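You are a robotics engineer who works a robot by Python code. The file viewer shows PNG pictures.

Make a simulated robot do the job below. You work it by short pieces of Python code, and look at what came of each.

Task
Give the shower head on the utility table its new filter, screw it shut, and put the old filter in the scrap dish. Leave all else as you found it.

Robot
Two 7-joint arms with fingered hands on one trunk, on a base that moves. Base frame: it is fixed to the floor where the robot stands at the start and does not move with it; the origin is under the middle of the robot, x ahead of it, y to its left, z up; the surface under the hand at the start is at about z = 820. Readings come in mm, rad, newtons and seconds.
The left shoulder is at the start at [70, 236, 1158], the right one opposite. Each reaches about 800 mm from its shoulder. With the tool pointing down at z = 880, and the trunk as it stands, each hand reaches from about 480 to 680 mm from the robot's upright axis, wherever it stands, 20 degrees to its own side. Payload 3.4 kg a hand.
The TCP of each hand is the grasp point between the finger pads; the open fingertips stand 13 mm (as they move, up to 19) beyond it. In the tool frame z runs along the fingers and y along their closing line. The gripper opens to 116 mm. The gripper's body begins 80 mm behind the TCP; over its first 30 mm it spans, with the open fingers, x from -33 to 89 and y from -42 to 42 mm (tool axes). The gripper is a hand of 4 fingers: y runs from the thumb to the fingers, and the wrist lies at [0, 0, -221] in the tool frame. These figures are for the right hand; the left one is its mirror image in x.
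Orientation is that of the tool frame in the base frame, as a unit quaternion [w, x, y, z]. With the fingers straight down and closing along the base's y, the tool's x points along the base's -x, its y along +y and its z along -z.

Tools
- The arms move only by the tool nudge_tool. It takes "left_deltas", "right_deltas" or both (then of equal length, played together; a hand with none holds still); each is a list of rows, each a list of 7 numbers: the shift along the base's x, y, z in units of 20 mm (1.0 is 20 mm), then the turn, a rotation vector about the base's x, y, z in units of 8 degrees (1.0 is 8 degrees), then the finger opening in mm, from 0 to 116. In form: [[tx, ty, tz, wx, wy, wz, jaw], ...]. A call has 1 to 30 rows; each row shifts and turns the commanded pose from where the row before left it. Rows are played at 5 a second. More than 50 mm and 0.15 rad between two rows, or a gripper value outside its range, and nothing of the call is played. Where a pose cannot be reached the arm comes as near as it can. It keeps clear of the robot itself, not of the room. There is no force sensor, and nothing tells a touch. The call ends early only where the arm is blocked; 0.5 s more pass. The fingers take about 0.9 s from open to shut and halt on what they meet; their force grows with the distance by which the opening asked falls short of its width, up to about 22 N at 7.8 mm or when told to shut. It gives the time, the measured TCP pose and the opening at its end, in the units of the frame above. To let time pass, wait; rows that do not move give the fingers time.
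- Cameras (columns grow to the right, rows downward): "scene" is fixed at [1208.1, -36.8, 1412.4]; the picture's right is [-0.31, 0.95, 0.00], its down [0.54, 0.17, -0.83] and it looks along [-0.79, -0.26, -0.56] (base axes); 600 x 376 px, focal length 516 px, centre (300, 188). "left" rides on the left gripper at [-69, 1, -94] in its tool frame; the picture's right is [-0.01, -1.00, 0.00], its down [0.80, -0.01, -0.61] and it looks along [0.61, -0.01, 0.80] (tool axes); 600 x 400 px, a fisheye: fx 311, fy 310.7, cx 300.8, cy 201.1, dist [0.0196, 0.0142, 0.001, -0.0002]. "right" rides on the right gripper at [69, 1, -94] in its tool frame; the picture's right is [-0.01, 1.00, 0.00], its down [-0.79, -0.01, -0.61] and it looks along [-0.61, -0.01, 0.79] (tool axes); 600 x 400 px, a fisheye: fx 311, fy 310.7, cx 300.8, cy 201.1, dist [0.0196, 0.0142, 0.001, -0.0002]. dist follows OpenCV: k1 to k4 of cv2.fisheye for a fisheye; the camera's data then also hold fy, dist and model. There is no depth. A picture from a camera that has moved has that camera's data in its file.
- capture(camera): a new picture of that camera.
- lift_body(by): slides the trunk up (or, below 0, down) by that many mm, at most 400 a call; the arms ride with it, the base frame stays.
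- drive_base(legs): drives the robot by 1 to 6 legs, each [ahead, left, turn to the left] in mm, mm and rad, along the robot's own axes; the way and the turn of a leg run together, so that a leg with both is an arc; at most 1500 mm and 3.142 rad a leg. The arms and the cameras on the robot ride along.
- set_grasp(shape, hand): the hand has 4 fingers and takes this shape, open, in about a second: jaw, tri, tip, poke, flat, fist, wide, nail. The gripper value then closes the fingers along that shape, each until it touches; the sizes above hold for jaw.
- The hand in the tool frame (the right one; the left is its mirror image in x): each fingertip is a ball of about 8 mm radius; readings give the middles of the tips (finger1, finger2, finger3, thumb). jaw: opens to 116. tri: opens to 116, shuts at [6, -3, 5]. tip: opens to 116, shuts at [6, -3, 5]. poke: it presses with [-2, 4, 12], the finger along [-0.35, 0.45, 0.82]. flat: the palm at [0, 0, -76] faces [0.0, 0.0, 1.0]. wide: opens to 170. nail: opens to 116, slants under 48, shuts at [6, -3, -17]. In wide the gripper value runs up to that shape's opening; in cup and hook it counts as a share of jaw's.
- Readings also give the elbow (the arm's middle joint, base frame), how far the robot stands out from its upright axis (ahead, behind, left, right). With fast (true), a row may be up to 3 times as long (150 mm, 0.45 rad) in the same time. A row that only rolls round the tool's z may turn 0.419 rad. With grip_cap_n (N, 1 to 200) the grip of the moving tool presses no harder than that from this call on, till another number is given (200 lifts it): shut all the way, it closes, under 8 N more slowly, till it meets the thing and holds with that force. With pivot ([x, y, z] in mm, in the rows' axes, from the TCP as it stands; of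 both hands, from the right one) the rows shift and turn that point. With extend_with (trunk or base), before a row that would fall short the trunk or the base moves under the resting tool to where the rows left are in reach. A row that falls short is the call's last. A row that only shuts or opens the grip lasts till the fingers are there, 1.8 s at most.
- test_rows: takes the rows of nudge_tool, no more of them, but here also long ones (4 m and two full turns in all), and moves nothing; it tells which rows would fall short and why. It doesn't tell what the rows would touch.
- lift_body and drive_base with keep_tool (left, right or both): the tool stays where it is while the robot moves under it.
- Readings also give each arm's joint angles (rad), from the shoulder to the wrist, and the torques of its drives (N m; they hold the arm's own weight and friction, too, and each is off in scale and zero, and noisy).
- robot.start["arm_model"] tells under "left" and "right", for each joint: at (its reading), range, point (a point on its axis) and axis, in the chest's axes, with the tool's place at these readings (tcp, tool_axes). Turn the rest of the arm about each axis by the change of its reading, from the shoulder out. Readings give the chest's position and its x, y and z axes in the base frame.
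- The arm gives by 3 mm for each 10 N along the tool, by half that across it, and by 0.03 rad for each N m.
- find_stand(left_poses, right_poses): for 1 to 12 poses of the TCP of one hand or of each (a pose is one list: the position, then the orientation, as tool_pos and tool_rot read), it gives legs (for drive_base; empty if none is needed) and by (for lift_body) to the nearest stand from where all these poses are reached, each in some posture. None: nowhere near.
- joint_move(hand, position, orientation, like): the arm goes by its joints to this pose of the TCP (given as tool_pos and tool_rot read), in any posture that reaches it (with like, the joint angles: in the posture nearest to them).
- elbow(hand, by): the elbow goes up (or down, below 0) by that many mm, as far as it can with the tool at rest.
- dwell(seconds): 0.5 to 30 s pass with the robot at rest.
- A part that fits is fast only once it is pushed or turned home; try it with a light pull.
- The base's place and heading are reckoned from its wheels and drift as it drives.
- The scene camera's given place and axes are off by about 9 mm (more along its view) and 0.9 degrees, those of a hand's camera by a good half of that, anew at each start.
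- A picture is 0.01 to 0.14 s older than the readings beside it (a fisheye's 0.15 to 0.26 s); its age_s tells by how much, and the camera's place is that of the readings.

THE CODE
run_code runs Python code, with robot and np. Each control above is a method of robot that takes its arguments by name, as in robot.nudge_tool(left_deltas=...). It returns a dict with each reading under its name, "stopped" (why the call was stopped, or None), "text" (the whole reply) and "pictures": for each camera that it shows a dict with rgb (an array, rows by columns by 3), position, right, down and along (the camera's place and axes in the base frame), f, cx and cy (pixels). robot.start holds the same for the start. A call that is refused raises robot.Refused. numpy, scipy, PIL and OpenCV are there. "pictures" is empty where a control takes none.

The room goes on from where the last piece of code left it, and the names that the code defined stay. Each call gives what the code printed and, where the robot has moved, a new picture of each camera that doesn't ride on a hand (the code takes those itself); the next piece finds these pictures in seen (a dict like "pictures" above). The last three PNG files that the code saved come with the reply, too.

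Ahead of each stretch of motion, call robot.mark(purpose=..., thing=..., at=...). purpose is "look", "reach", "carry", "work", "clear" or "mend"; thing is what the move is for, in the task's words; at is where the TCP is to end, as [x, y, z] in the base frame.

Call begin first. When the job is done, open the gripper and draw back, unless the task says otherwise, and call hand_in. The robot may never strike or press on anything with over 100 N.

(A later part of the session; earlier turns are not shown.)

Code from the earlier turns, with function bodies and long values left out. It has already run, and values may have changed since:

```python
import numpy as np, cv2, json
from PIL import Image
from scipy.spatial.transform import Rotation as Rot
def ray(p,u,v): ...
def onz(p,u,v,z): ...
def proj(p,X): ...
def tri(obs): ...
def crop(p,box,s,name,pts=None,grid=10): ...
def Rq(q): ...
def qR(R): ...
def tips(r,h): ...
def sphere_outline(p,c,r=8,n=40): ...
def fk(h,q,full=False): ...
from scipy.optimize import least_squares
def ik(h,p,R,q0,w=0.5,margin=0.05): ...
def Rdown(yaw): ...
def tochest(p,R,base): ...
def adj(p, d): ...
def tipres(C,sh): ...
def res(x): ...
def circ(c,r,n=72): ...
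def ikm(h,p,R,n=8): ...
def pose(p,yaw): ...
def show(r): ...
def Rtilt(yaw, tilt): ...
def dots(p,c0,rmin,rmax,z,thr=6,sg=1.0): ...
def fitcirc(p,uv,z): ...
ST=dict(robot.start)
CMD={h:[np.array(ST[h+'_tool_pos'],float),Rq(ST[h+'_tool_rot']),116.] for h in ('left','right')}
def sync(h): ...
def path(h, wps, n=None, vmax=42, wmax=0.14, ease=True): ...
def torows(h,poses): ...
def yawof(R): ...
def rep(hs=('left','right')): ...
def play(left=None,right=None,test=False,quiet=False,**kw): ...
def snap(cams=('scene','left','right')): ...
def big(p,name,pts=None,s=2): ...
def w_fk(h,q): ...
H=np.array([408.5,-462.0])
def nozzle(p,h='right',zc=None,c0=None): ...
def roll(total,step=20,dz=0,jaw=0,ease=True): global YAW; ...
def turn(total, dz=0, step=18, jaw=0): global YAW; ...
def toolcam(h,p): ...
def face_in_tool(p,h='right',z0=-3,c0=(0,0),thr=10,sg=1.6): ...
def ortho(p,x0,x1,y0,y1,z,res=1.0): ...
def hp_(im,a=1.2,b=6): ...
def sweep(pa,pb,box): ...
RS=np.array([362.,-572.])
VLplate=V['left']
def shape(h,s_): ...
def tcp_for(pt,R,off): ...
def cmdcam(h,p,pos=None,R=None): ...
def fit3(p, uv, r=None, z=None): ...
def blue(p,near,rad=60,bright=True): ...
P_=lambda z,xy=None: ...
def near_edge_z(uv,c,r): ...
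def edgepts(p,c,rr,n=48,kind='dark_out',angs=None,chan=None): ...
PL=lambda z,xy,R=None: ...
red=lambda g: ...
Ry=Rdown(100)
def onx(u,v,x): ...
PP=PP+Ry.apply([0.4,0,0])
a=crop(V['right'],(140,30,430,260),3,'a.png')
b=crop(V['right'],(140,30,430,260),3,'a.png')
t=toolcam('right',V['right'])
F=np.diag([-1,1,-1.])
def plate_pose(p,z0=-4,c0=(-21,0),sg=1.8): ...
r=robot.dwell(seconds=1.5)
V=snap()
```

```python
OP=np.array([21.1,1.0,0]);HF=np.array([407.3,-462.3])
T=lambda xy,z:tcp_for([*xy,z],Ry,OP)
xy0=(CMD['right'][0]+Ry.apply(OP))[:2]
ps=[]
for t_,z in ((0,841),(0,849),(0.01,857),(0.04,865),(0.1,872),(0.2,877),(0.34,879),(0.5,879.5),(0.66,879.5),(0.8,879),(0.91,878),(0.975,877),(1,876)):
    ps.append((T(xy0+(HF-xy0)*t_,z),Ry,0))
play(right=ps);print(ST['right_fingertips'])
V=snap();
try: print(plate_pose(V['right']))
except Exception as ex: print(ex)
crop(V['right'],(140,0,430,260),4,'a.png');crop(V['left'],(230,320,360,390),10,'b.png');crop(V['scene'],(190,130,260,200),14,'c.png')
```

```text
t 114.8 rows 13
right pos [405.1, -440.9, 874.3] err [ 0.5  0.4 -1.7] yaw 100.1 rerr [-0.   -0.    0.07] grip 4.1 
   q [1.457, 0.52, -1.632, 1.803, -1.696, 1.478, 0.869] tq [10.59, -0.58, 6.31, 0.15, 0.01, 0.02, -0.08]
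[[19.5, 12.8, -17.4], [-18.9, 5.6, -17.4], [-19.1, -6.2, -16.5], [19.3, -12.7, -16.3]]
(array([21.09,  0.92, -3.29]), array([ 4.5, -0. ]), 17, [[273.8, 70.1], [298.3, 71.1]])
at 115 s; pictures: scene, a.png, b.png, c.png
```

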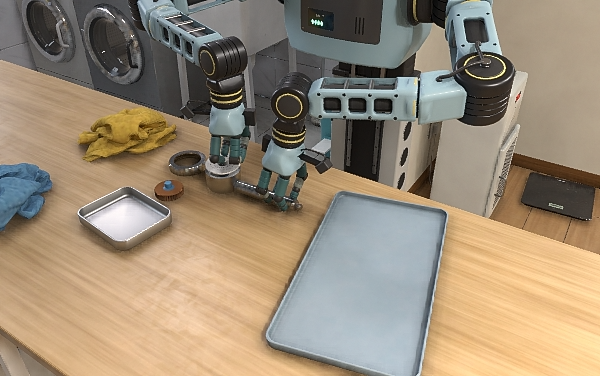

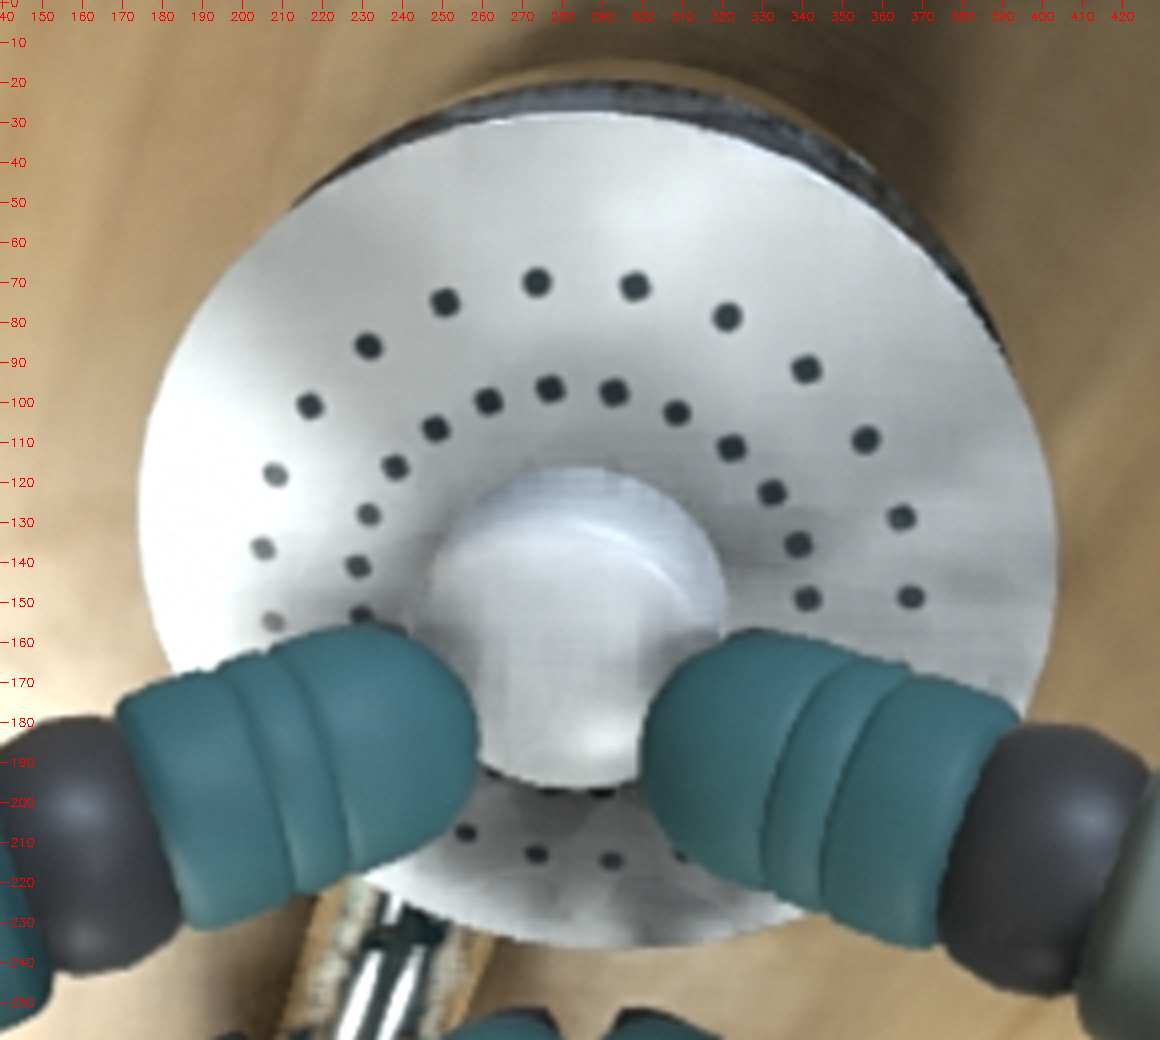

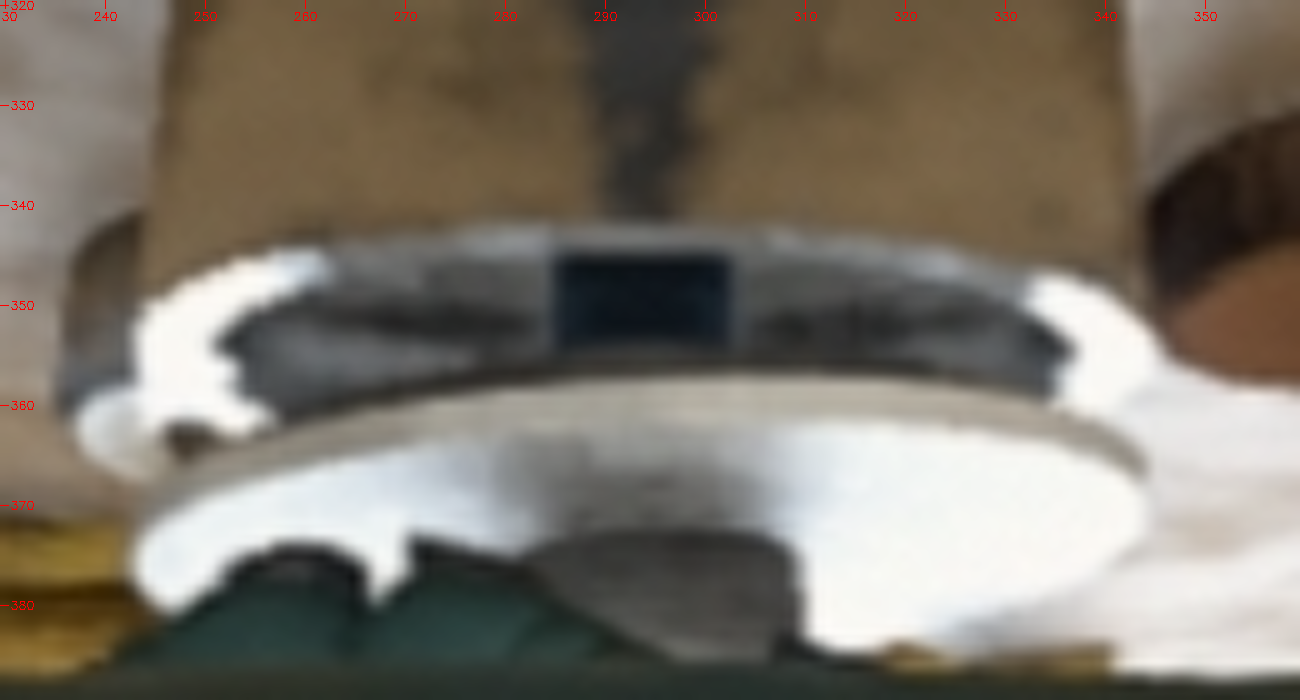

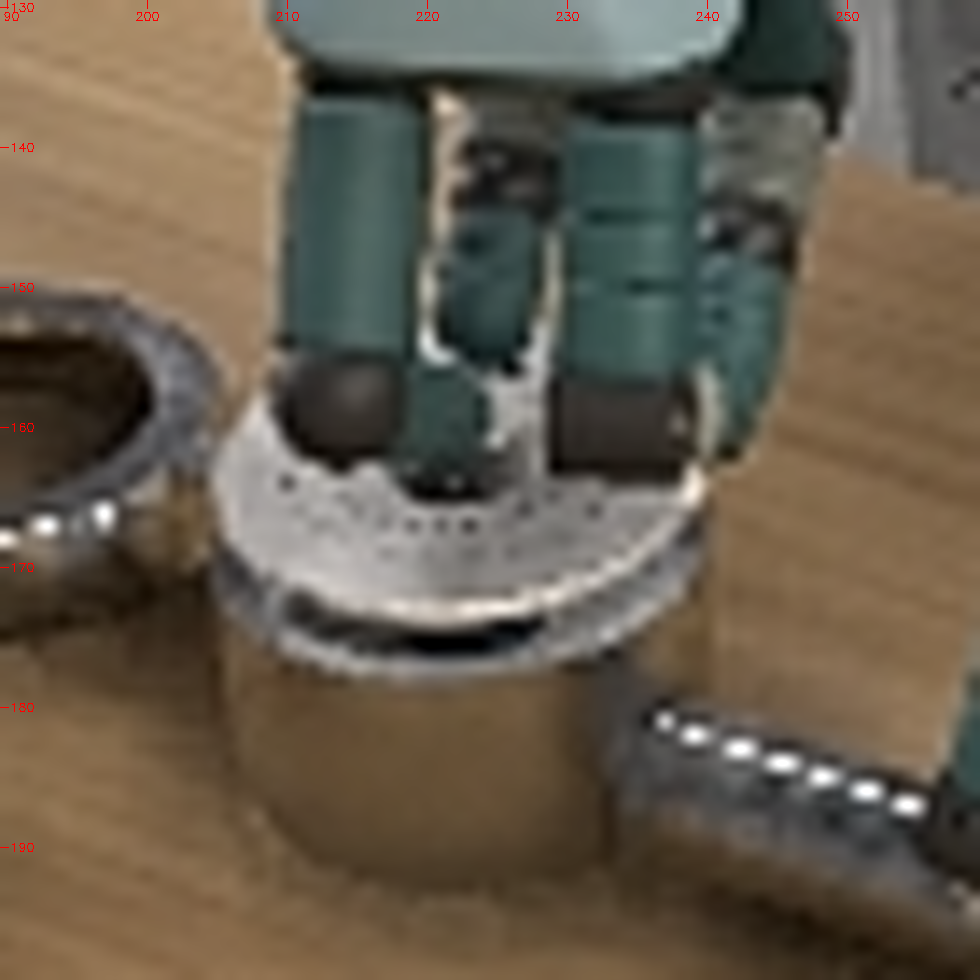

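```python
Cr=cmdcam('right',V['right'])
rimP=[(213,51),(240,30.5),(270,20.7),(295,19),(330,25.5),(360,43),(380,68),(391,88)]
for z in (863.5,865.5): print(z,fit3(Cr,rimP,z=z))
print('plate',CMD['right'][0]+Ry.apply([21.09,0.92,-3.3]))
OP3=np.array([21.09,0.92,-3.3]);RP=Rot.from_rotvec(np.radians(4.5)*Ry.apply([1,0,0]))*Ry
TP=lambda xy,z,R=None:tcp_for([*xy,z],RP if R is None else R,OP3)
HF=HF+[0.2,-0.3]
Rm=Rot.from_rotvec(np.radians(2.3)*Ry.apply([1,0,0]))*Ry
play(right=[(TP(HF,877.5,Rm),Rm,0),(TP(HF,875.5),RP,0),(TP(HF,874.3),RP,0)])
V=snap();print(plate_pose(V['right']))
crop(V['right'],(140,0,430,260),4,'a.png');crop(V['left'],(230,320,360,390),10,'b.png');crop(V['scene'],(190,130,260,200),14,'c.png')
```

```text
863.5 (array([ 406.24, -463.39,   35.39]), np.float64(0.34))
865.5 (array([ 406.3 , -464.26,   34.65]), np.float64(0.33))
plate [ 407.37704814 -462.27626007  879.3       ]
t 115.7 rows 3
right pos [404.4, -442.2, 871.7] err [-0.6 -0.6  0.6] yaw 99.9 rerr [ 0.07  0.28 -0.09] grip 4.1 
   q [1.447, 0.565, -1.644, 1.878, -1.775, 1.422, 0.911] tq [9.66, 0.51, 6.0, 0.66, -0.13, -0.12, -0.08]
(array([21.12,  0.92, -3.31]), array([4.6, 0.1]), 16, [[274.2, 70.0], [298.7, 71.2]])
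at 116 s; pictures: scene, a.png, b.png, c.png
```

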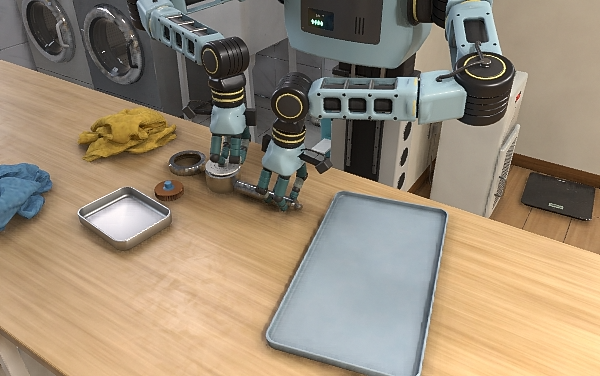

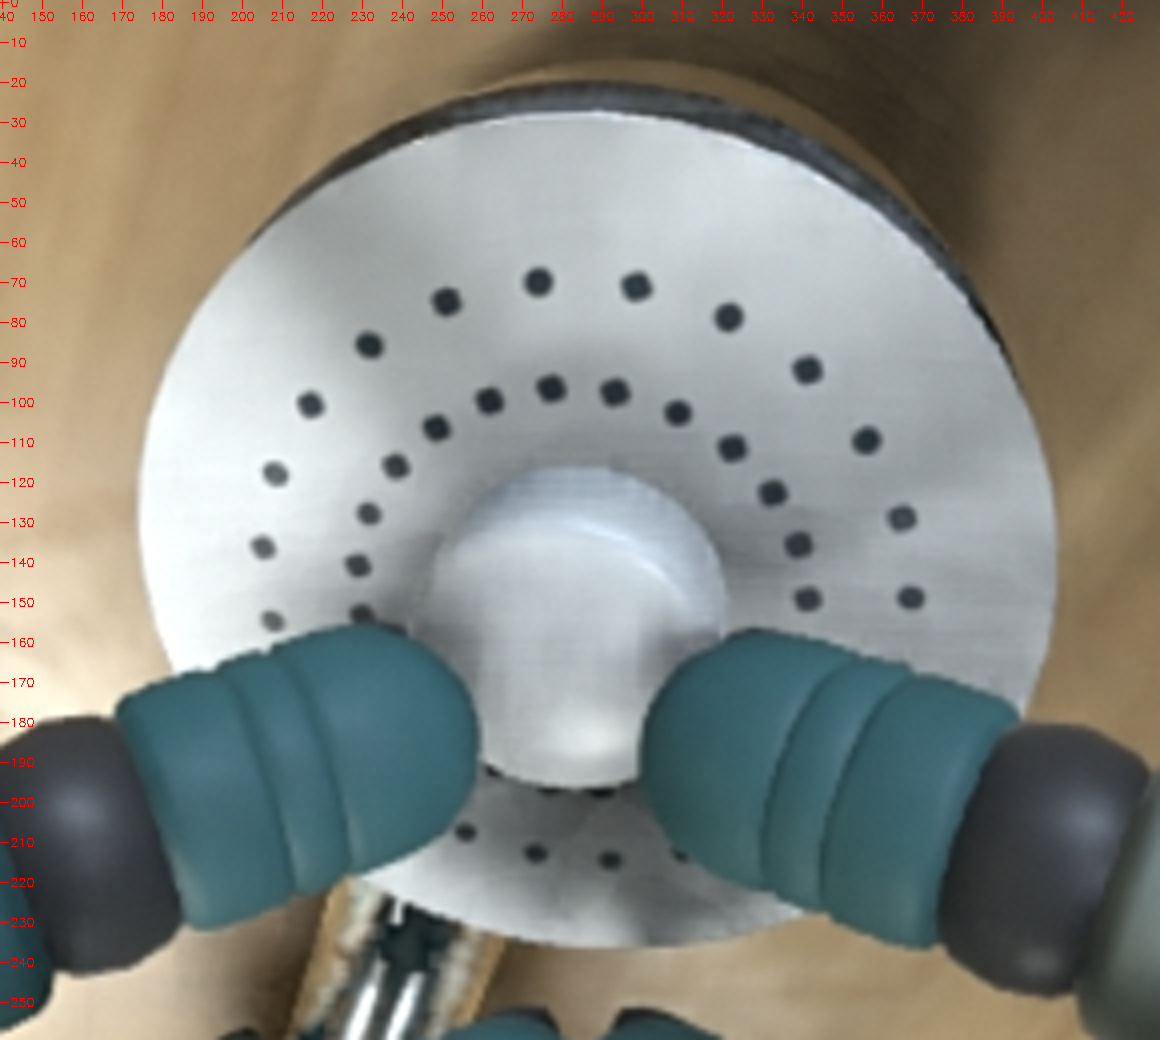

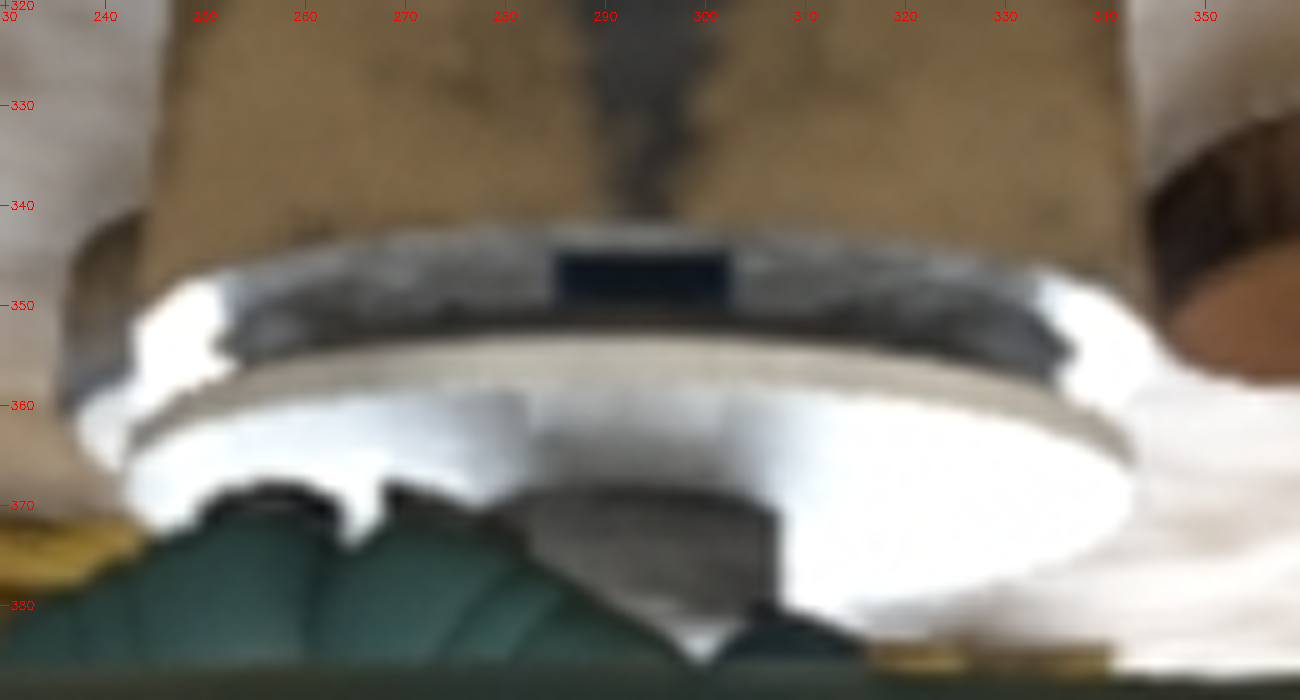

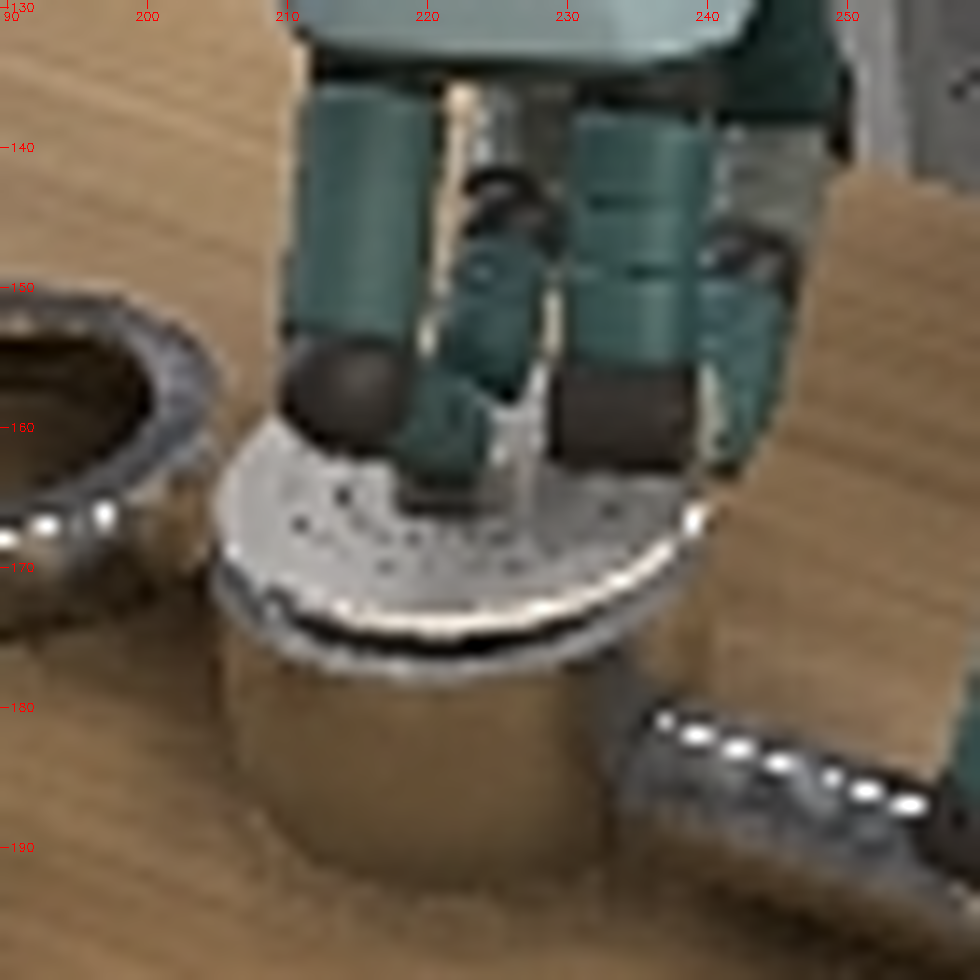

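```python
HF=HF+[0.8,-0.8]
play(right=[(TP(HF,z),RP,0) for z in (872.5,870.5,868.7,867.3)])
V=snap();print(plate_pose(V['right']))
crop(V['right'],(140,0,430,260),4,'a.png');crop(V['left'],(230,320,360,390),10,'b.png');crop(V['scene'],(190,130,260,200),14,'c.png')
```

```text
t 116.8 rows 4
right pos [406.0, -443.6, 863.7] err [ 0.2 -1.2 -0.4] yaw 99.9 rerr [ 0.07  0.28 -0.09] grip 4.3 
   q [1.436, 0.562, -1.651, 1.868, -1.785, 1.412, 0.904] tq [9.43, 0.27, 5.78, 0.43, -0.13, -0.05, -0.04]
(array([21.08,  1.01, -3.21]), array([ 2.6, -0.3]), 17, [[274.7, 70.0], [299.3, 71.0]])
at 117 s; pictures: scene, a.png, b.png, c.png
```

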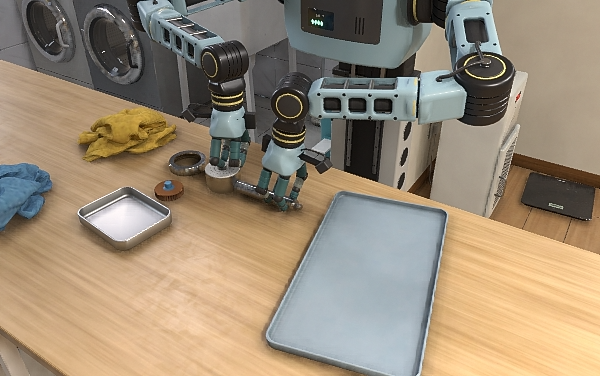

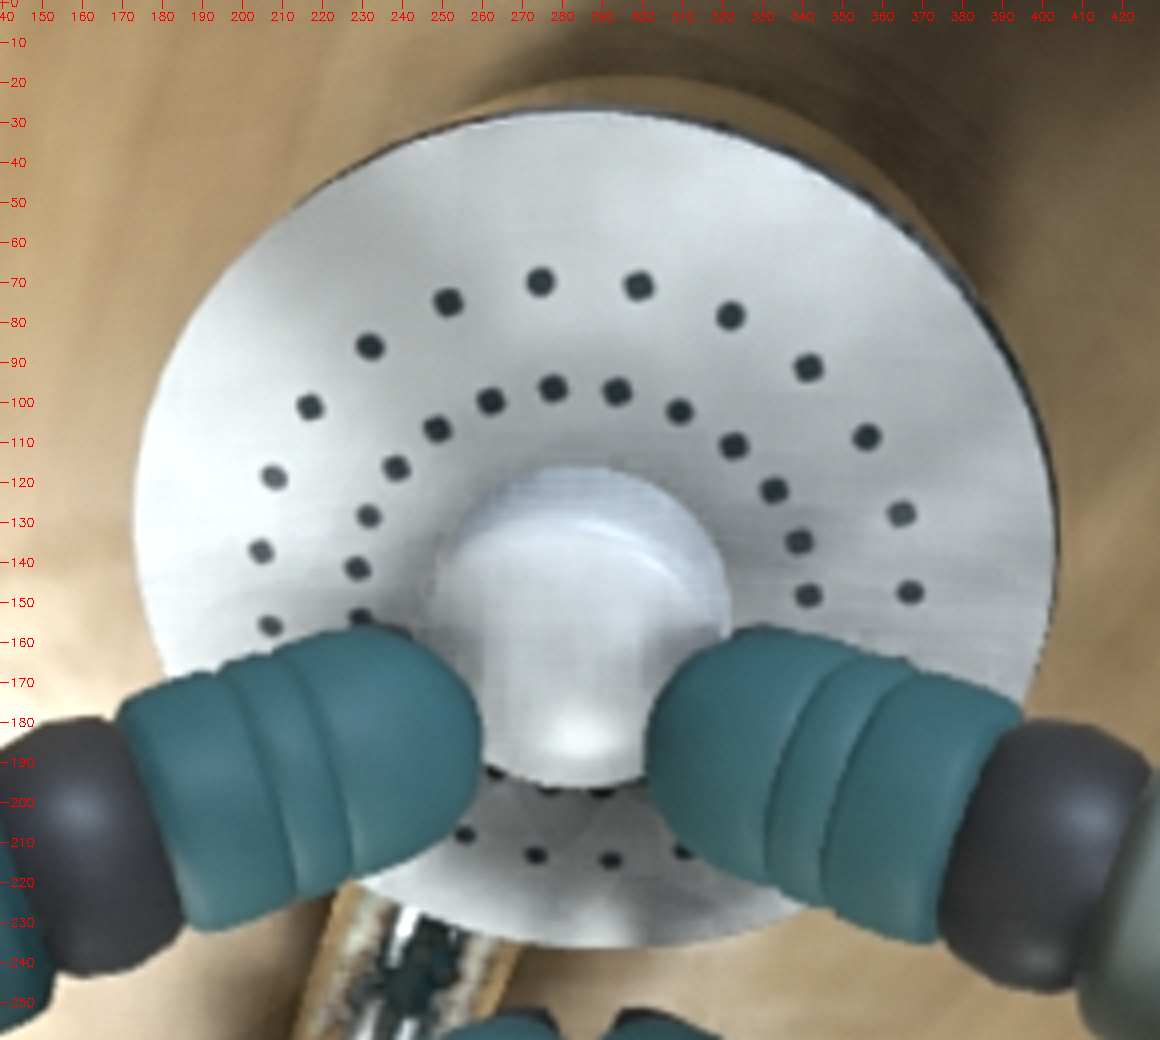

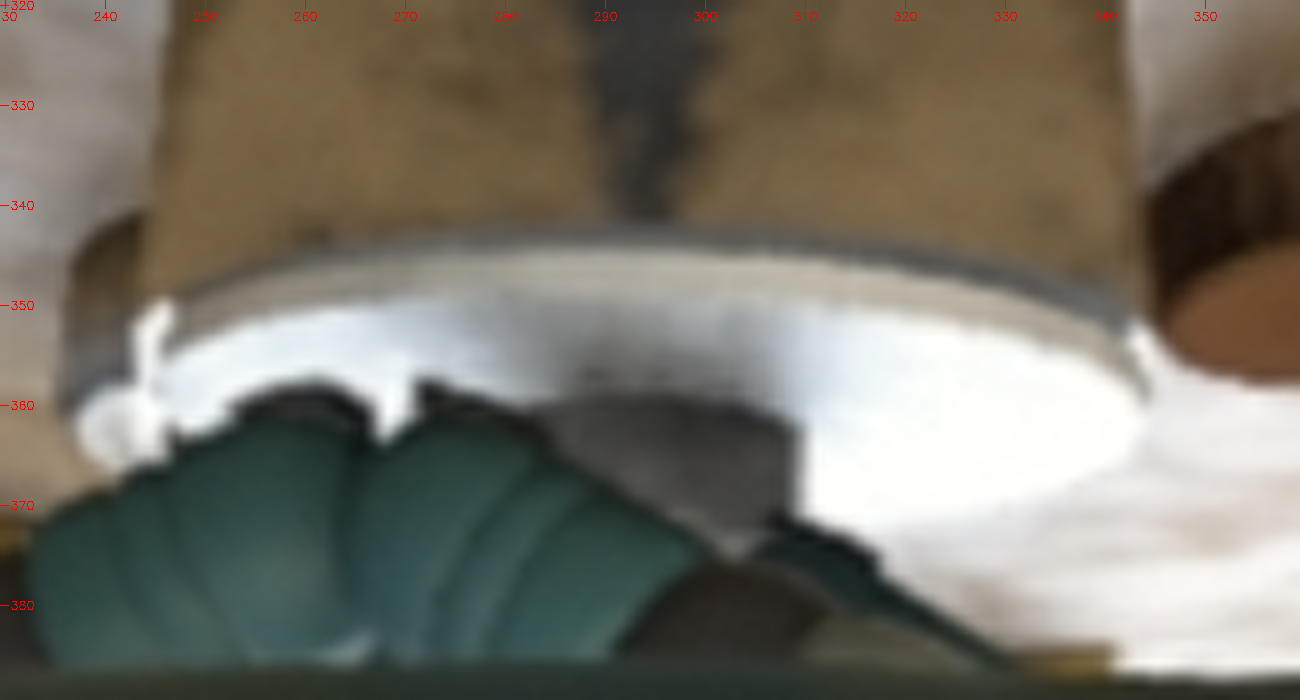

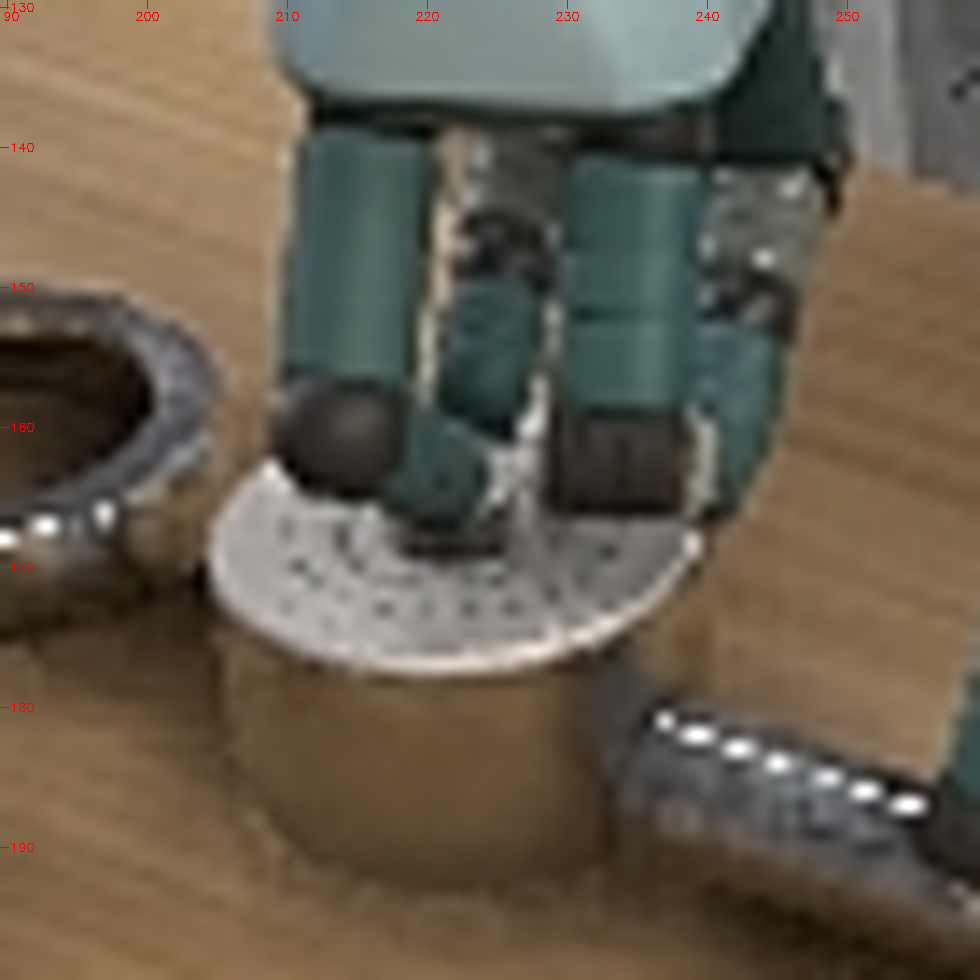

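```python
HF=HF+[-1.0,0.4]
play(right=[(TP(HF,867.2),RP,0),(TP(HF,866.3),RP,0)])
V=snap();print(plate_pose(V['right']))
crop(V['right'],(140,0,430,260),4,'a.png');Image.fromarray(np.vstack([crop(VLplate,(230,330,360,385),10,'b.png'),crop(V['left'],(230,330,360,385),10,'b.png')])).save('b.png');crop(V['scene'],(190,130,260,200),14,'c.png')
```

```text
t 117.4 rows 2
right pos [405.0, -441.5, 864.8] err [0.2 0.5 1.7] yaw 99.9 rerr [ 0.    0.19 -0.09] grip 4.0 
   q [1.436, 0.562, -1.651, 1.869, -1.787, 1.412, 0.908] tq [8.77, -0.51, 5.44, 0.41, -0.08, -0.26, -0.06]
(array([21.07,  0.98, -3.25]), array([ 4.4, -0.3]), 16, [[274.6, 70.0], [299.1, 71.2]])
at 117 s; pictures: scene, a.png, b.png, c.png
```

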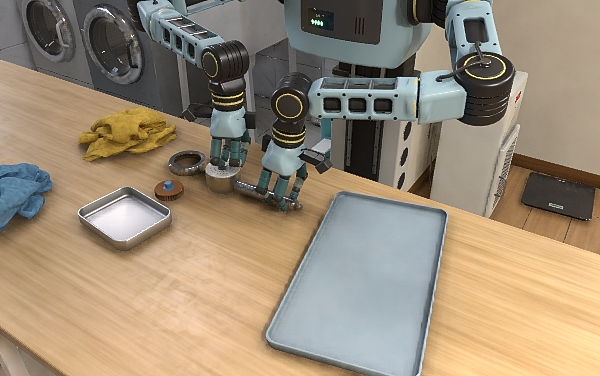

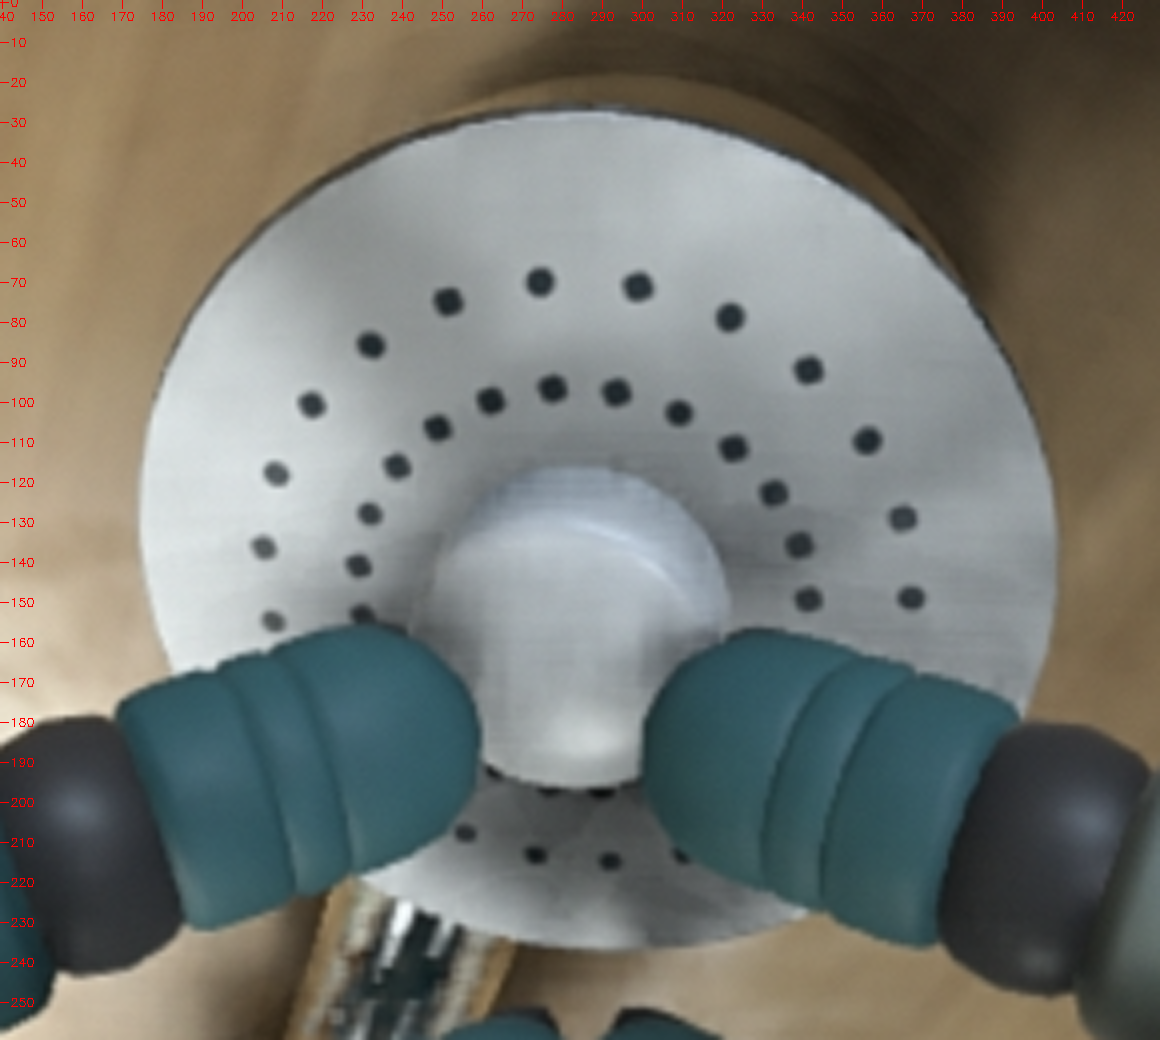

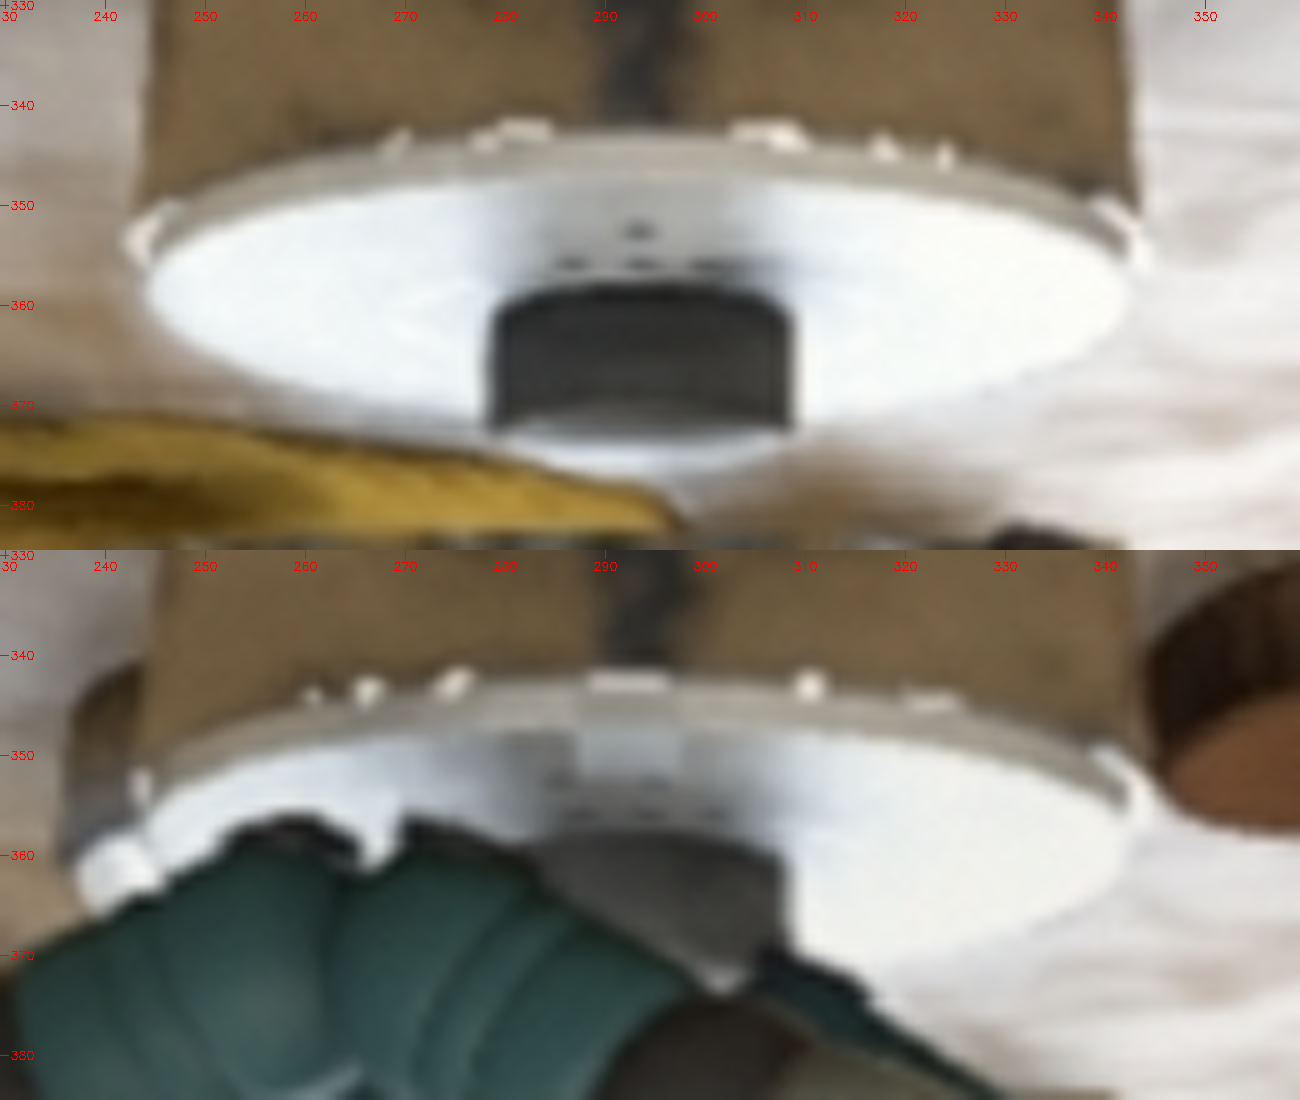

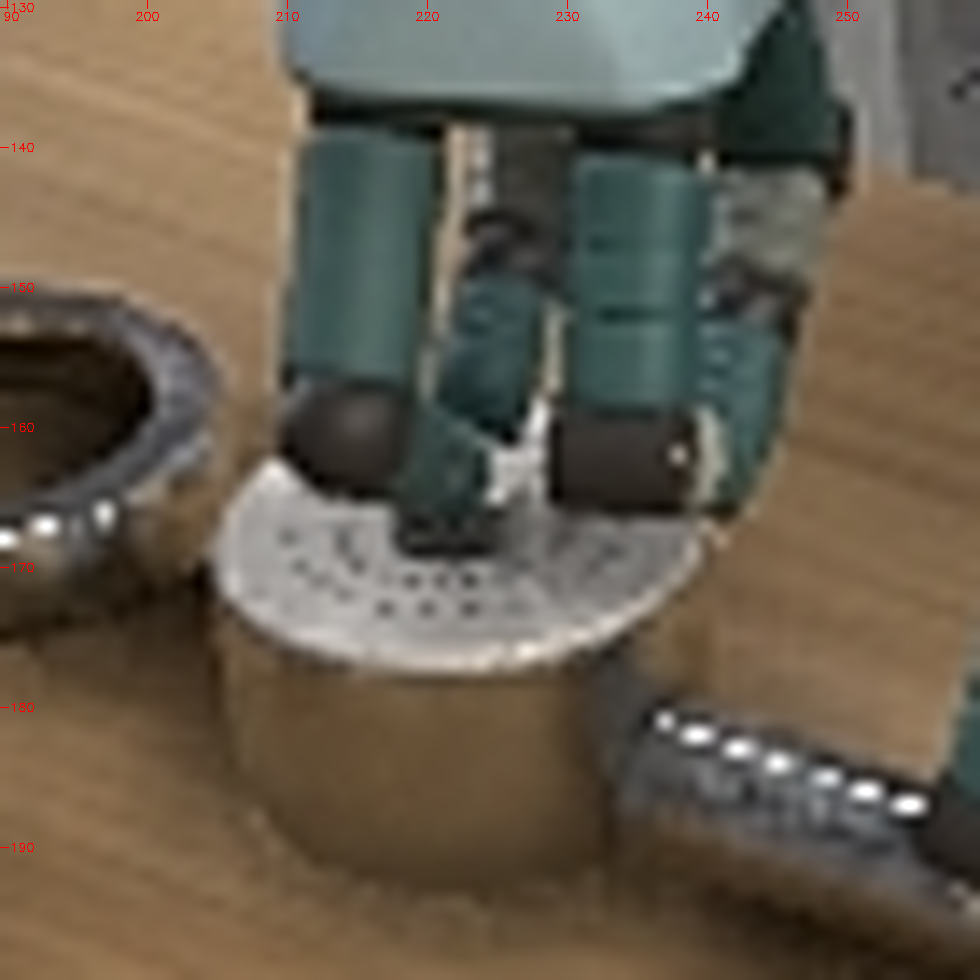

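```python
robot.mark(purpose='clear',thing='face plate',at=[395,-490,910])
p0=CMD['right'][0].copy()
play(right=[(p0,RP,32)],quiet=True)
play(right=path('right',[(p0+[0,0,16],RP,34),([392,-485,912],Rdown(118),40)],vmax=25),quiet=True)
shape('right','jaw')
V=snap();Image.fromarray(np.vstack([crop(VLplate,(230,330,360,385),10,'b.png'),crop(V['left'],(230,330,360,385),10,'b.png')])).save('b.png')
robot.mark(purpose='reach',thing='shower head ring',at=[*RS.tolist(),835])
play(right=path('right',[([*RS,878],Rdown(185),100)]))
V=snap();Cr=cmdcam('right',V['right']);big(Cr,'a.png',proj(Cr,np.vstack([circ([*RS,840.5],37.8),circ([*RS,840.5],29)])))
```

```text
None 121.1 [[19.1, 64.9, 5.3], [-19.9, 65.1, 5.1], [-18.2, -64.9, 5.5], [18.5, -64.9, 5.1]] 114.3
t 123.8 rows 11
right pos [362.1, -574.0, 878.2] err [ 0.1 -2.   0.2] yaw -174.8 rerr [0.11 0.   0.16] grip 99.9 
   q [1.463, 0.986, -1.639, 2.014, -1.695, 1.452, -0.869] tq [8.34, 0.41, 6.06, 0.4, -0.12, -0.11, -0.08]
at 124 s; pictures: scene, b.png, a.png
```

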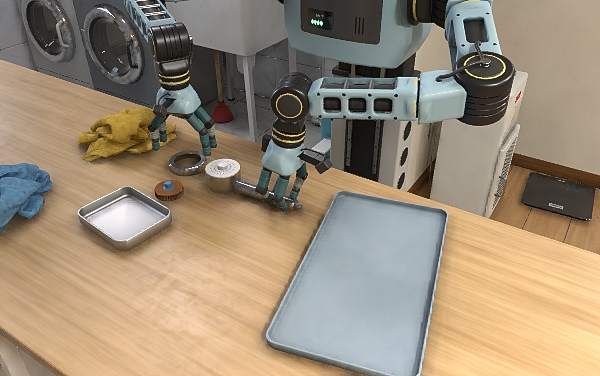

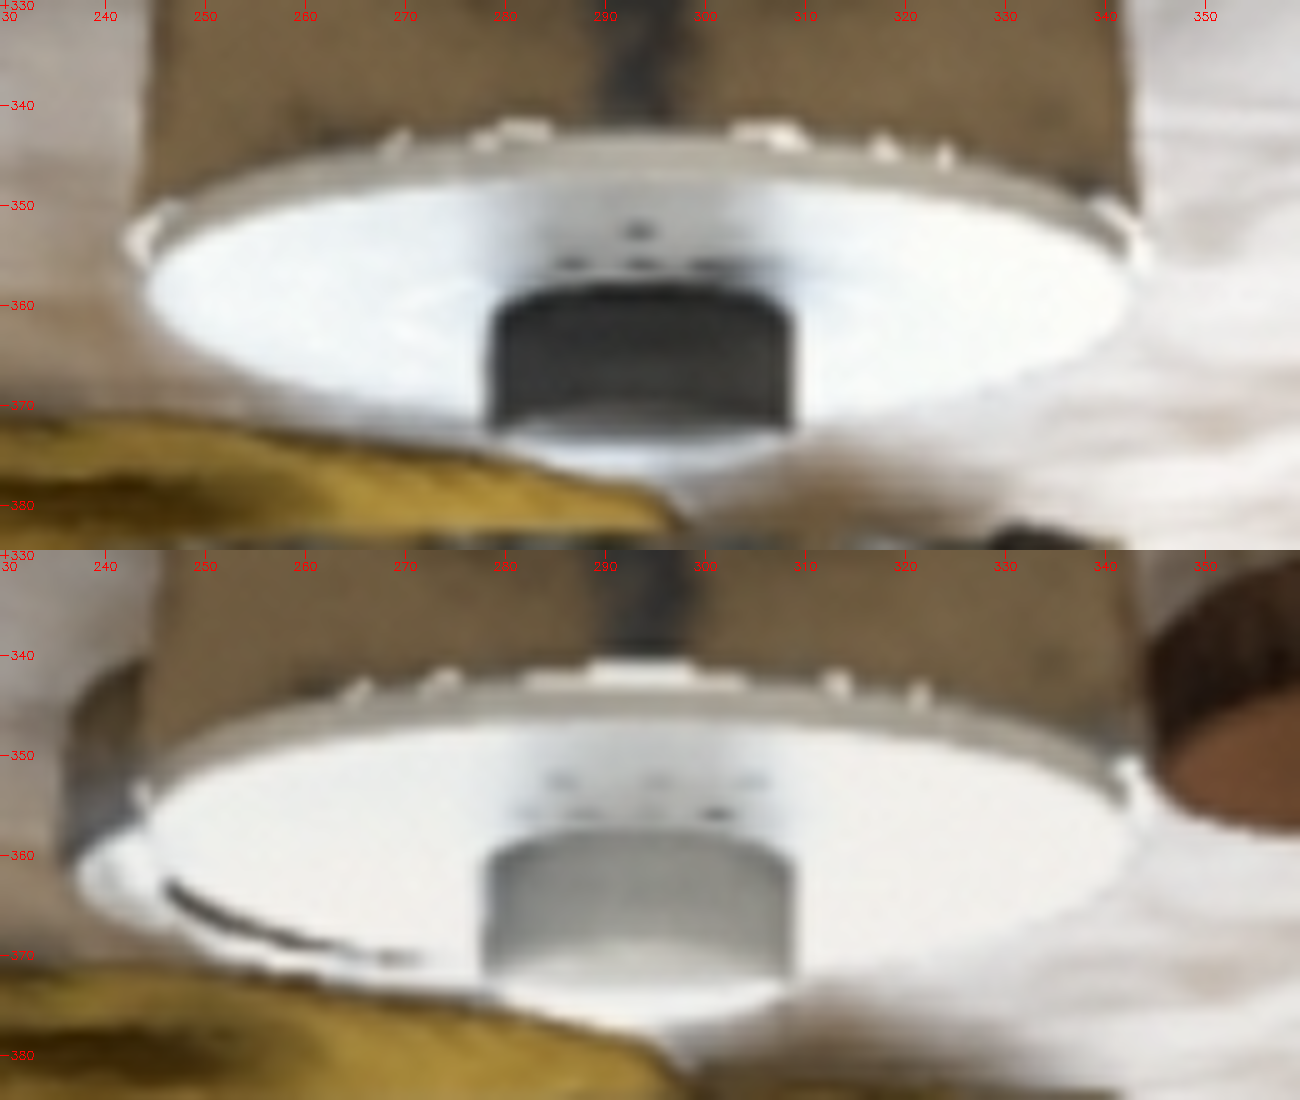

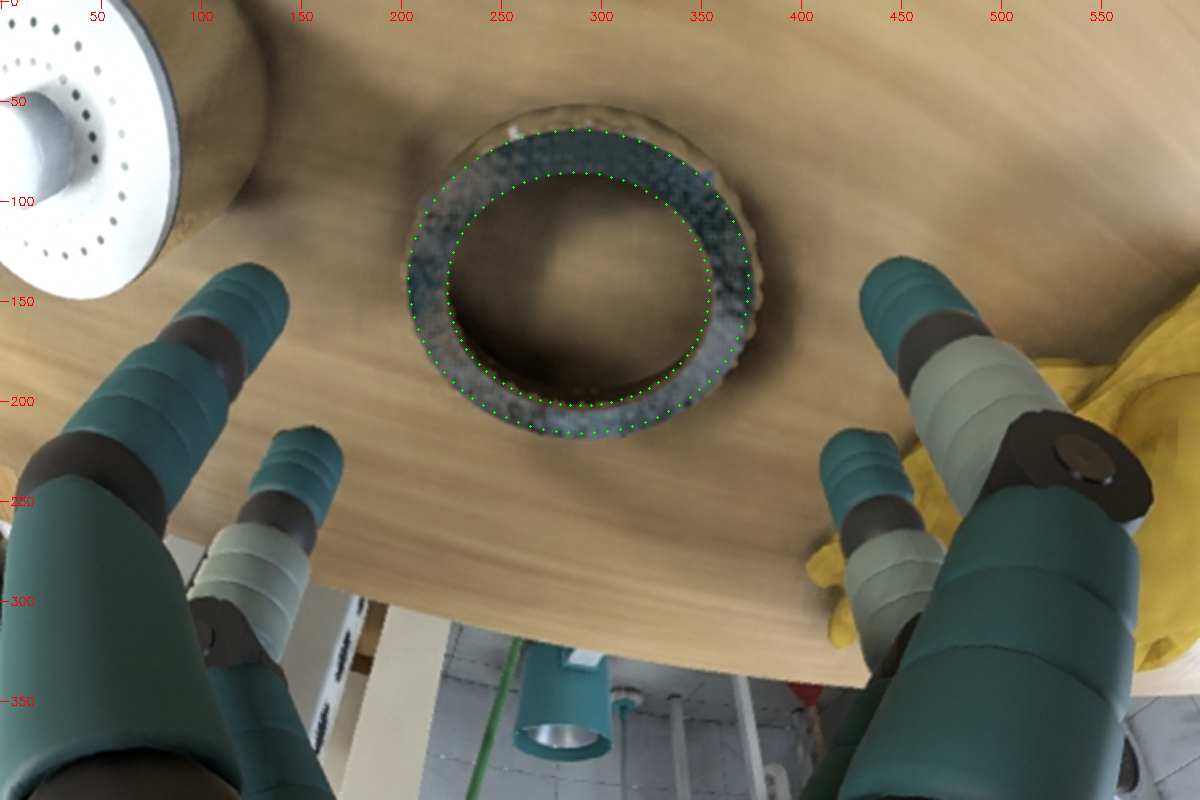

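```python
RS2=RS+np.array([-0.4,-0.3])
play(right=path('right',[([*RS2,835],Rdown(205),88)],n=6),quiet=True)
play(right=[(np.array([*RS2,835.]),Rdown(205),0)],grip_cap_n=200);print(ST['right_fingertips'])
V=snap(('right',));a=crop(V['right'],(150,60,430,300),3,'a.png')
H2=np.array([408.0,-462.6])
robot.mark(purpose='carry',thing='shower head ring',at=[*H2.tolist(),868])
ps=path('right',[([*RS2,855],Rdown(214),0),([*(RS2*0.75+H2*0.25),897],Rdown(245),0),([*(RS2*0.1+H2*0.9),904],Rdown(288),0),([*H2,893],Rdown(305),0)])
r=play(right=ps,test=True)
if 'every row' in r['text']:
    play(right=ps);YAW=305.
    V=snap();b=crop(V['right'],(150,60,430,300),3,'a.png');Image.fromarray(np.hstack([a,b])).save('a.png')
    crop(V['left'],(220,320,370,390),9,'b.png');crop(V['scene'],(190,130,260,200),14,'c.png')
```

```text
t 126.9 rows 1
right pos [361.8, -575.0, 833.6] err [ 0.2 -2.7 -1.4] yaw -155.0 rerr [ 0.22  0.05 -0.04] grip 64.3 
   q [1.426, 0.96, -1.726, 1.97, -1.756, 1.347, -1.215] tq [8.96, 0.54, 6.15, 0.7, 0.02, -0.06, -0.07]
[[18.8, 42.5, 5.6], [-18.8, 42.6, 4.6], [-18.9, -39.6, 4.6], [19.3, -39.3, 4.2]]
15 every row is in reach
right fingertips at the last pose, as now bent (base frame): [[432.0, -423.0, 887.0], [454.0, -454.0, 887.0], [386.0, -502.0, 887.0], [365.0, -470.0, 888.0]]
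t 130.6 rows 15
right pos [407.8, -462.9, 892.1] err [-0.2 -0.3 -0.9] yaw -55.0 rerr [-0.1   0.05 -0.03] grip 63.5 
   q [1.541, 0.578, -1.665, 1.817, -1.625, 1.47, -2.756] tq [10.47, 0.5, 6.45, 0.25, 0.06, -0.05, -0.08]
at 131 s; pictures: scene, a.png, b.png, c.png
```

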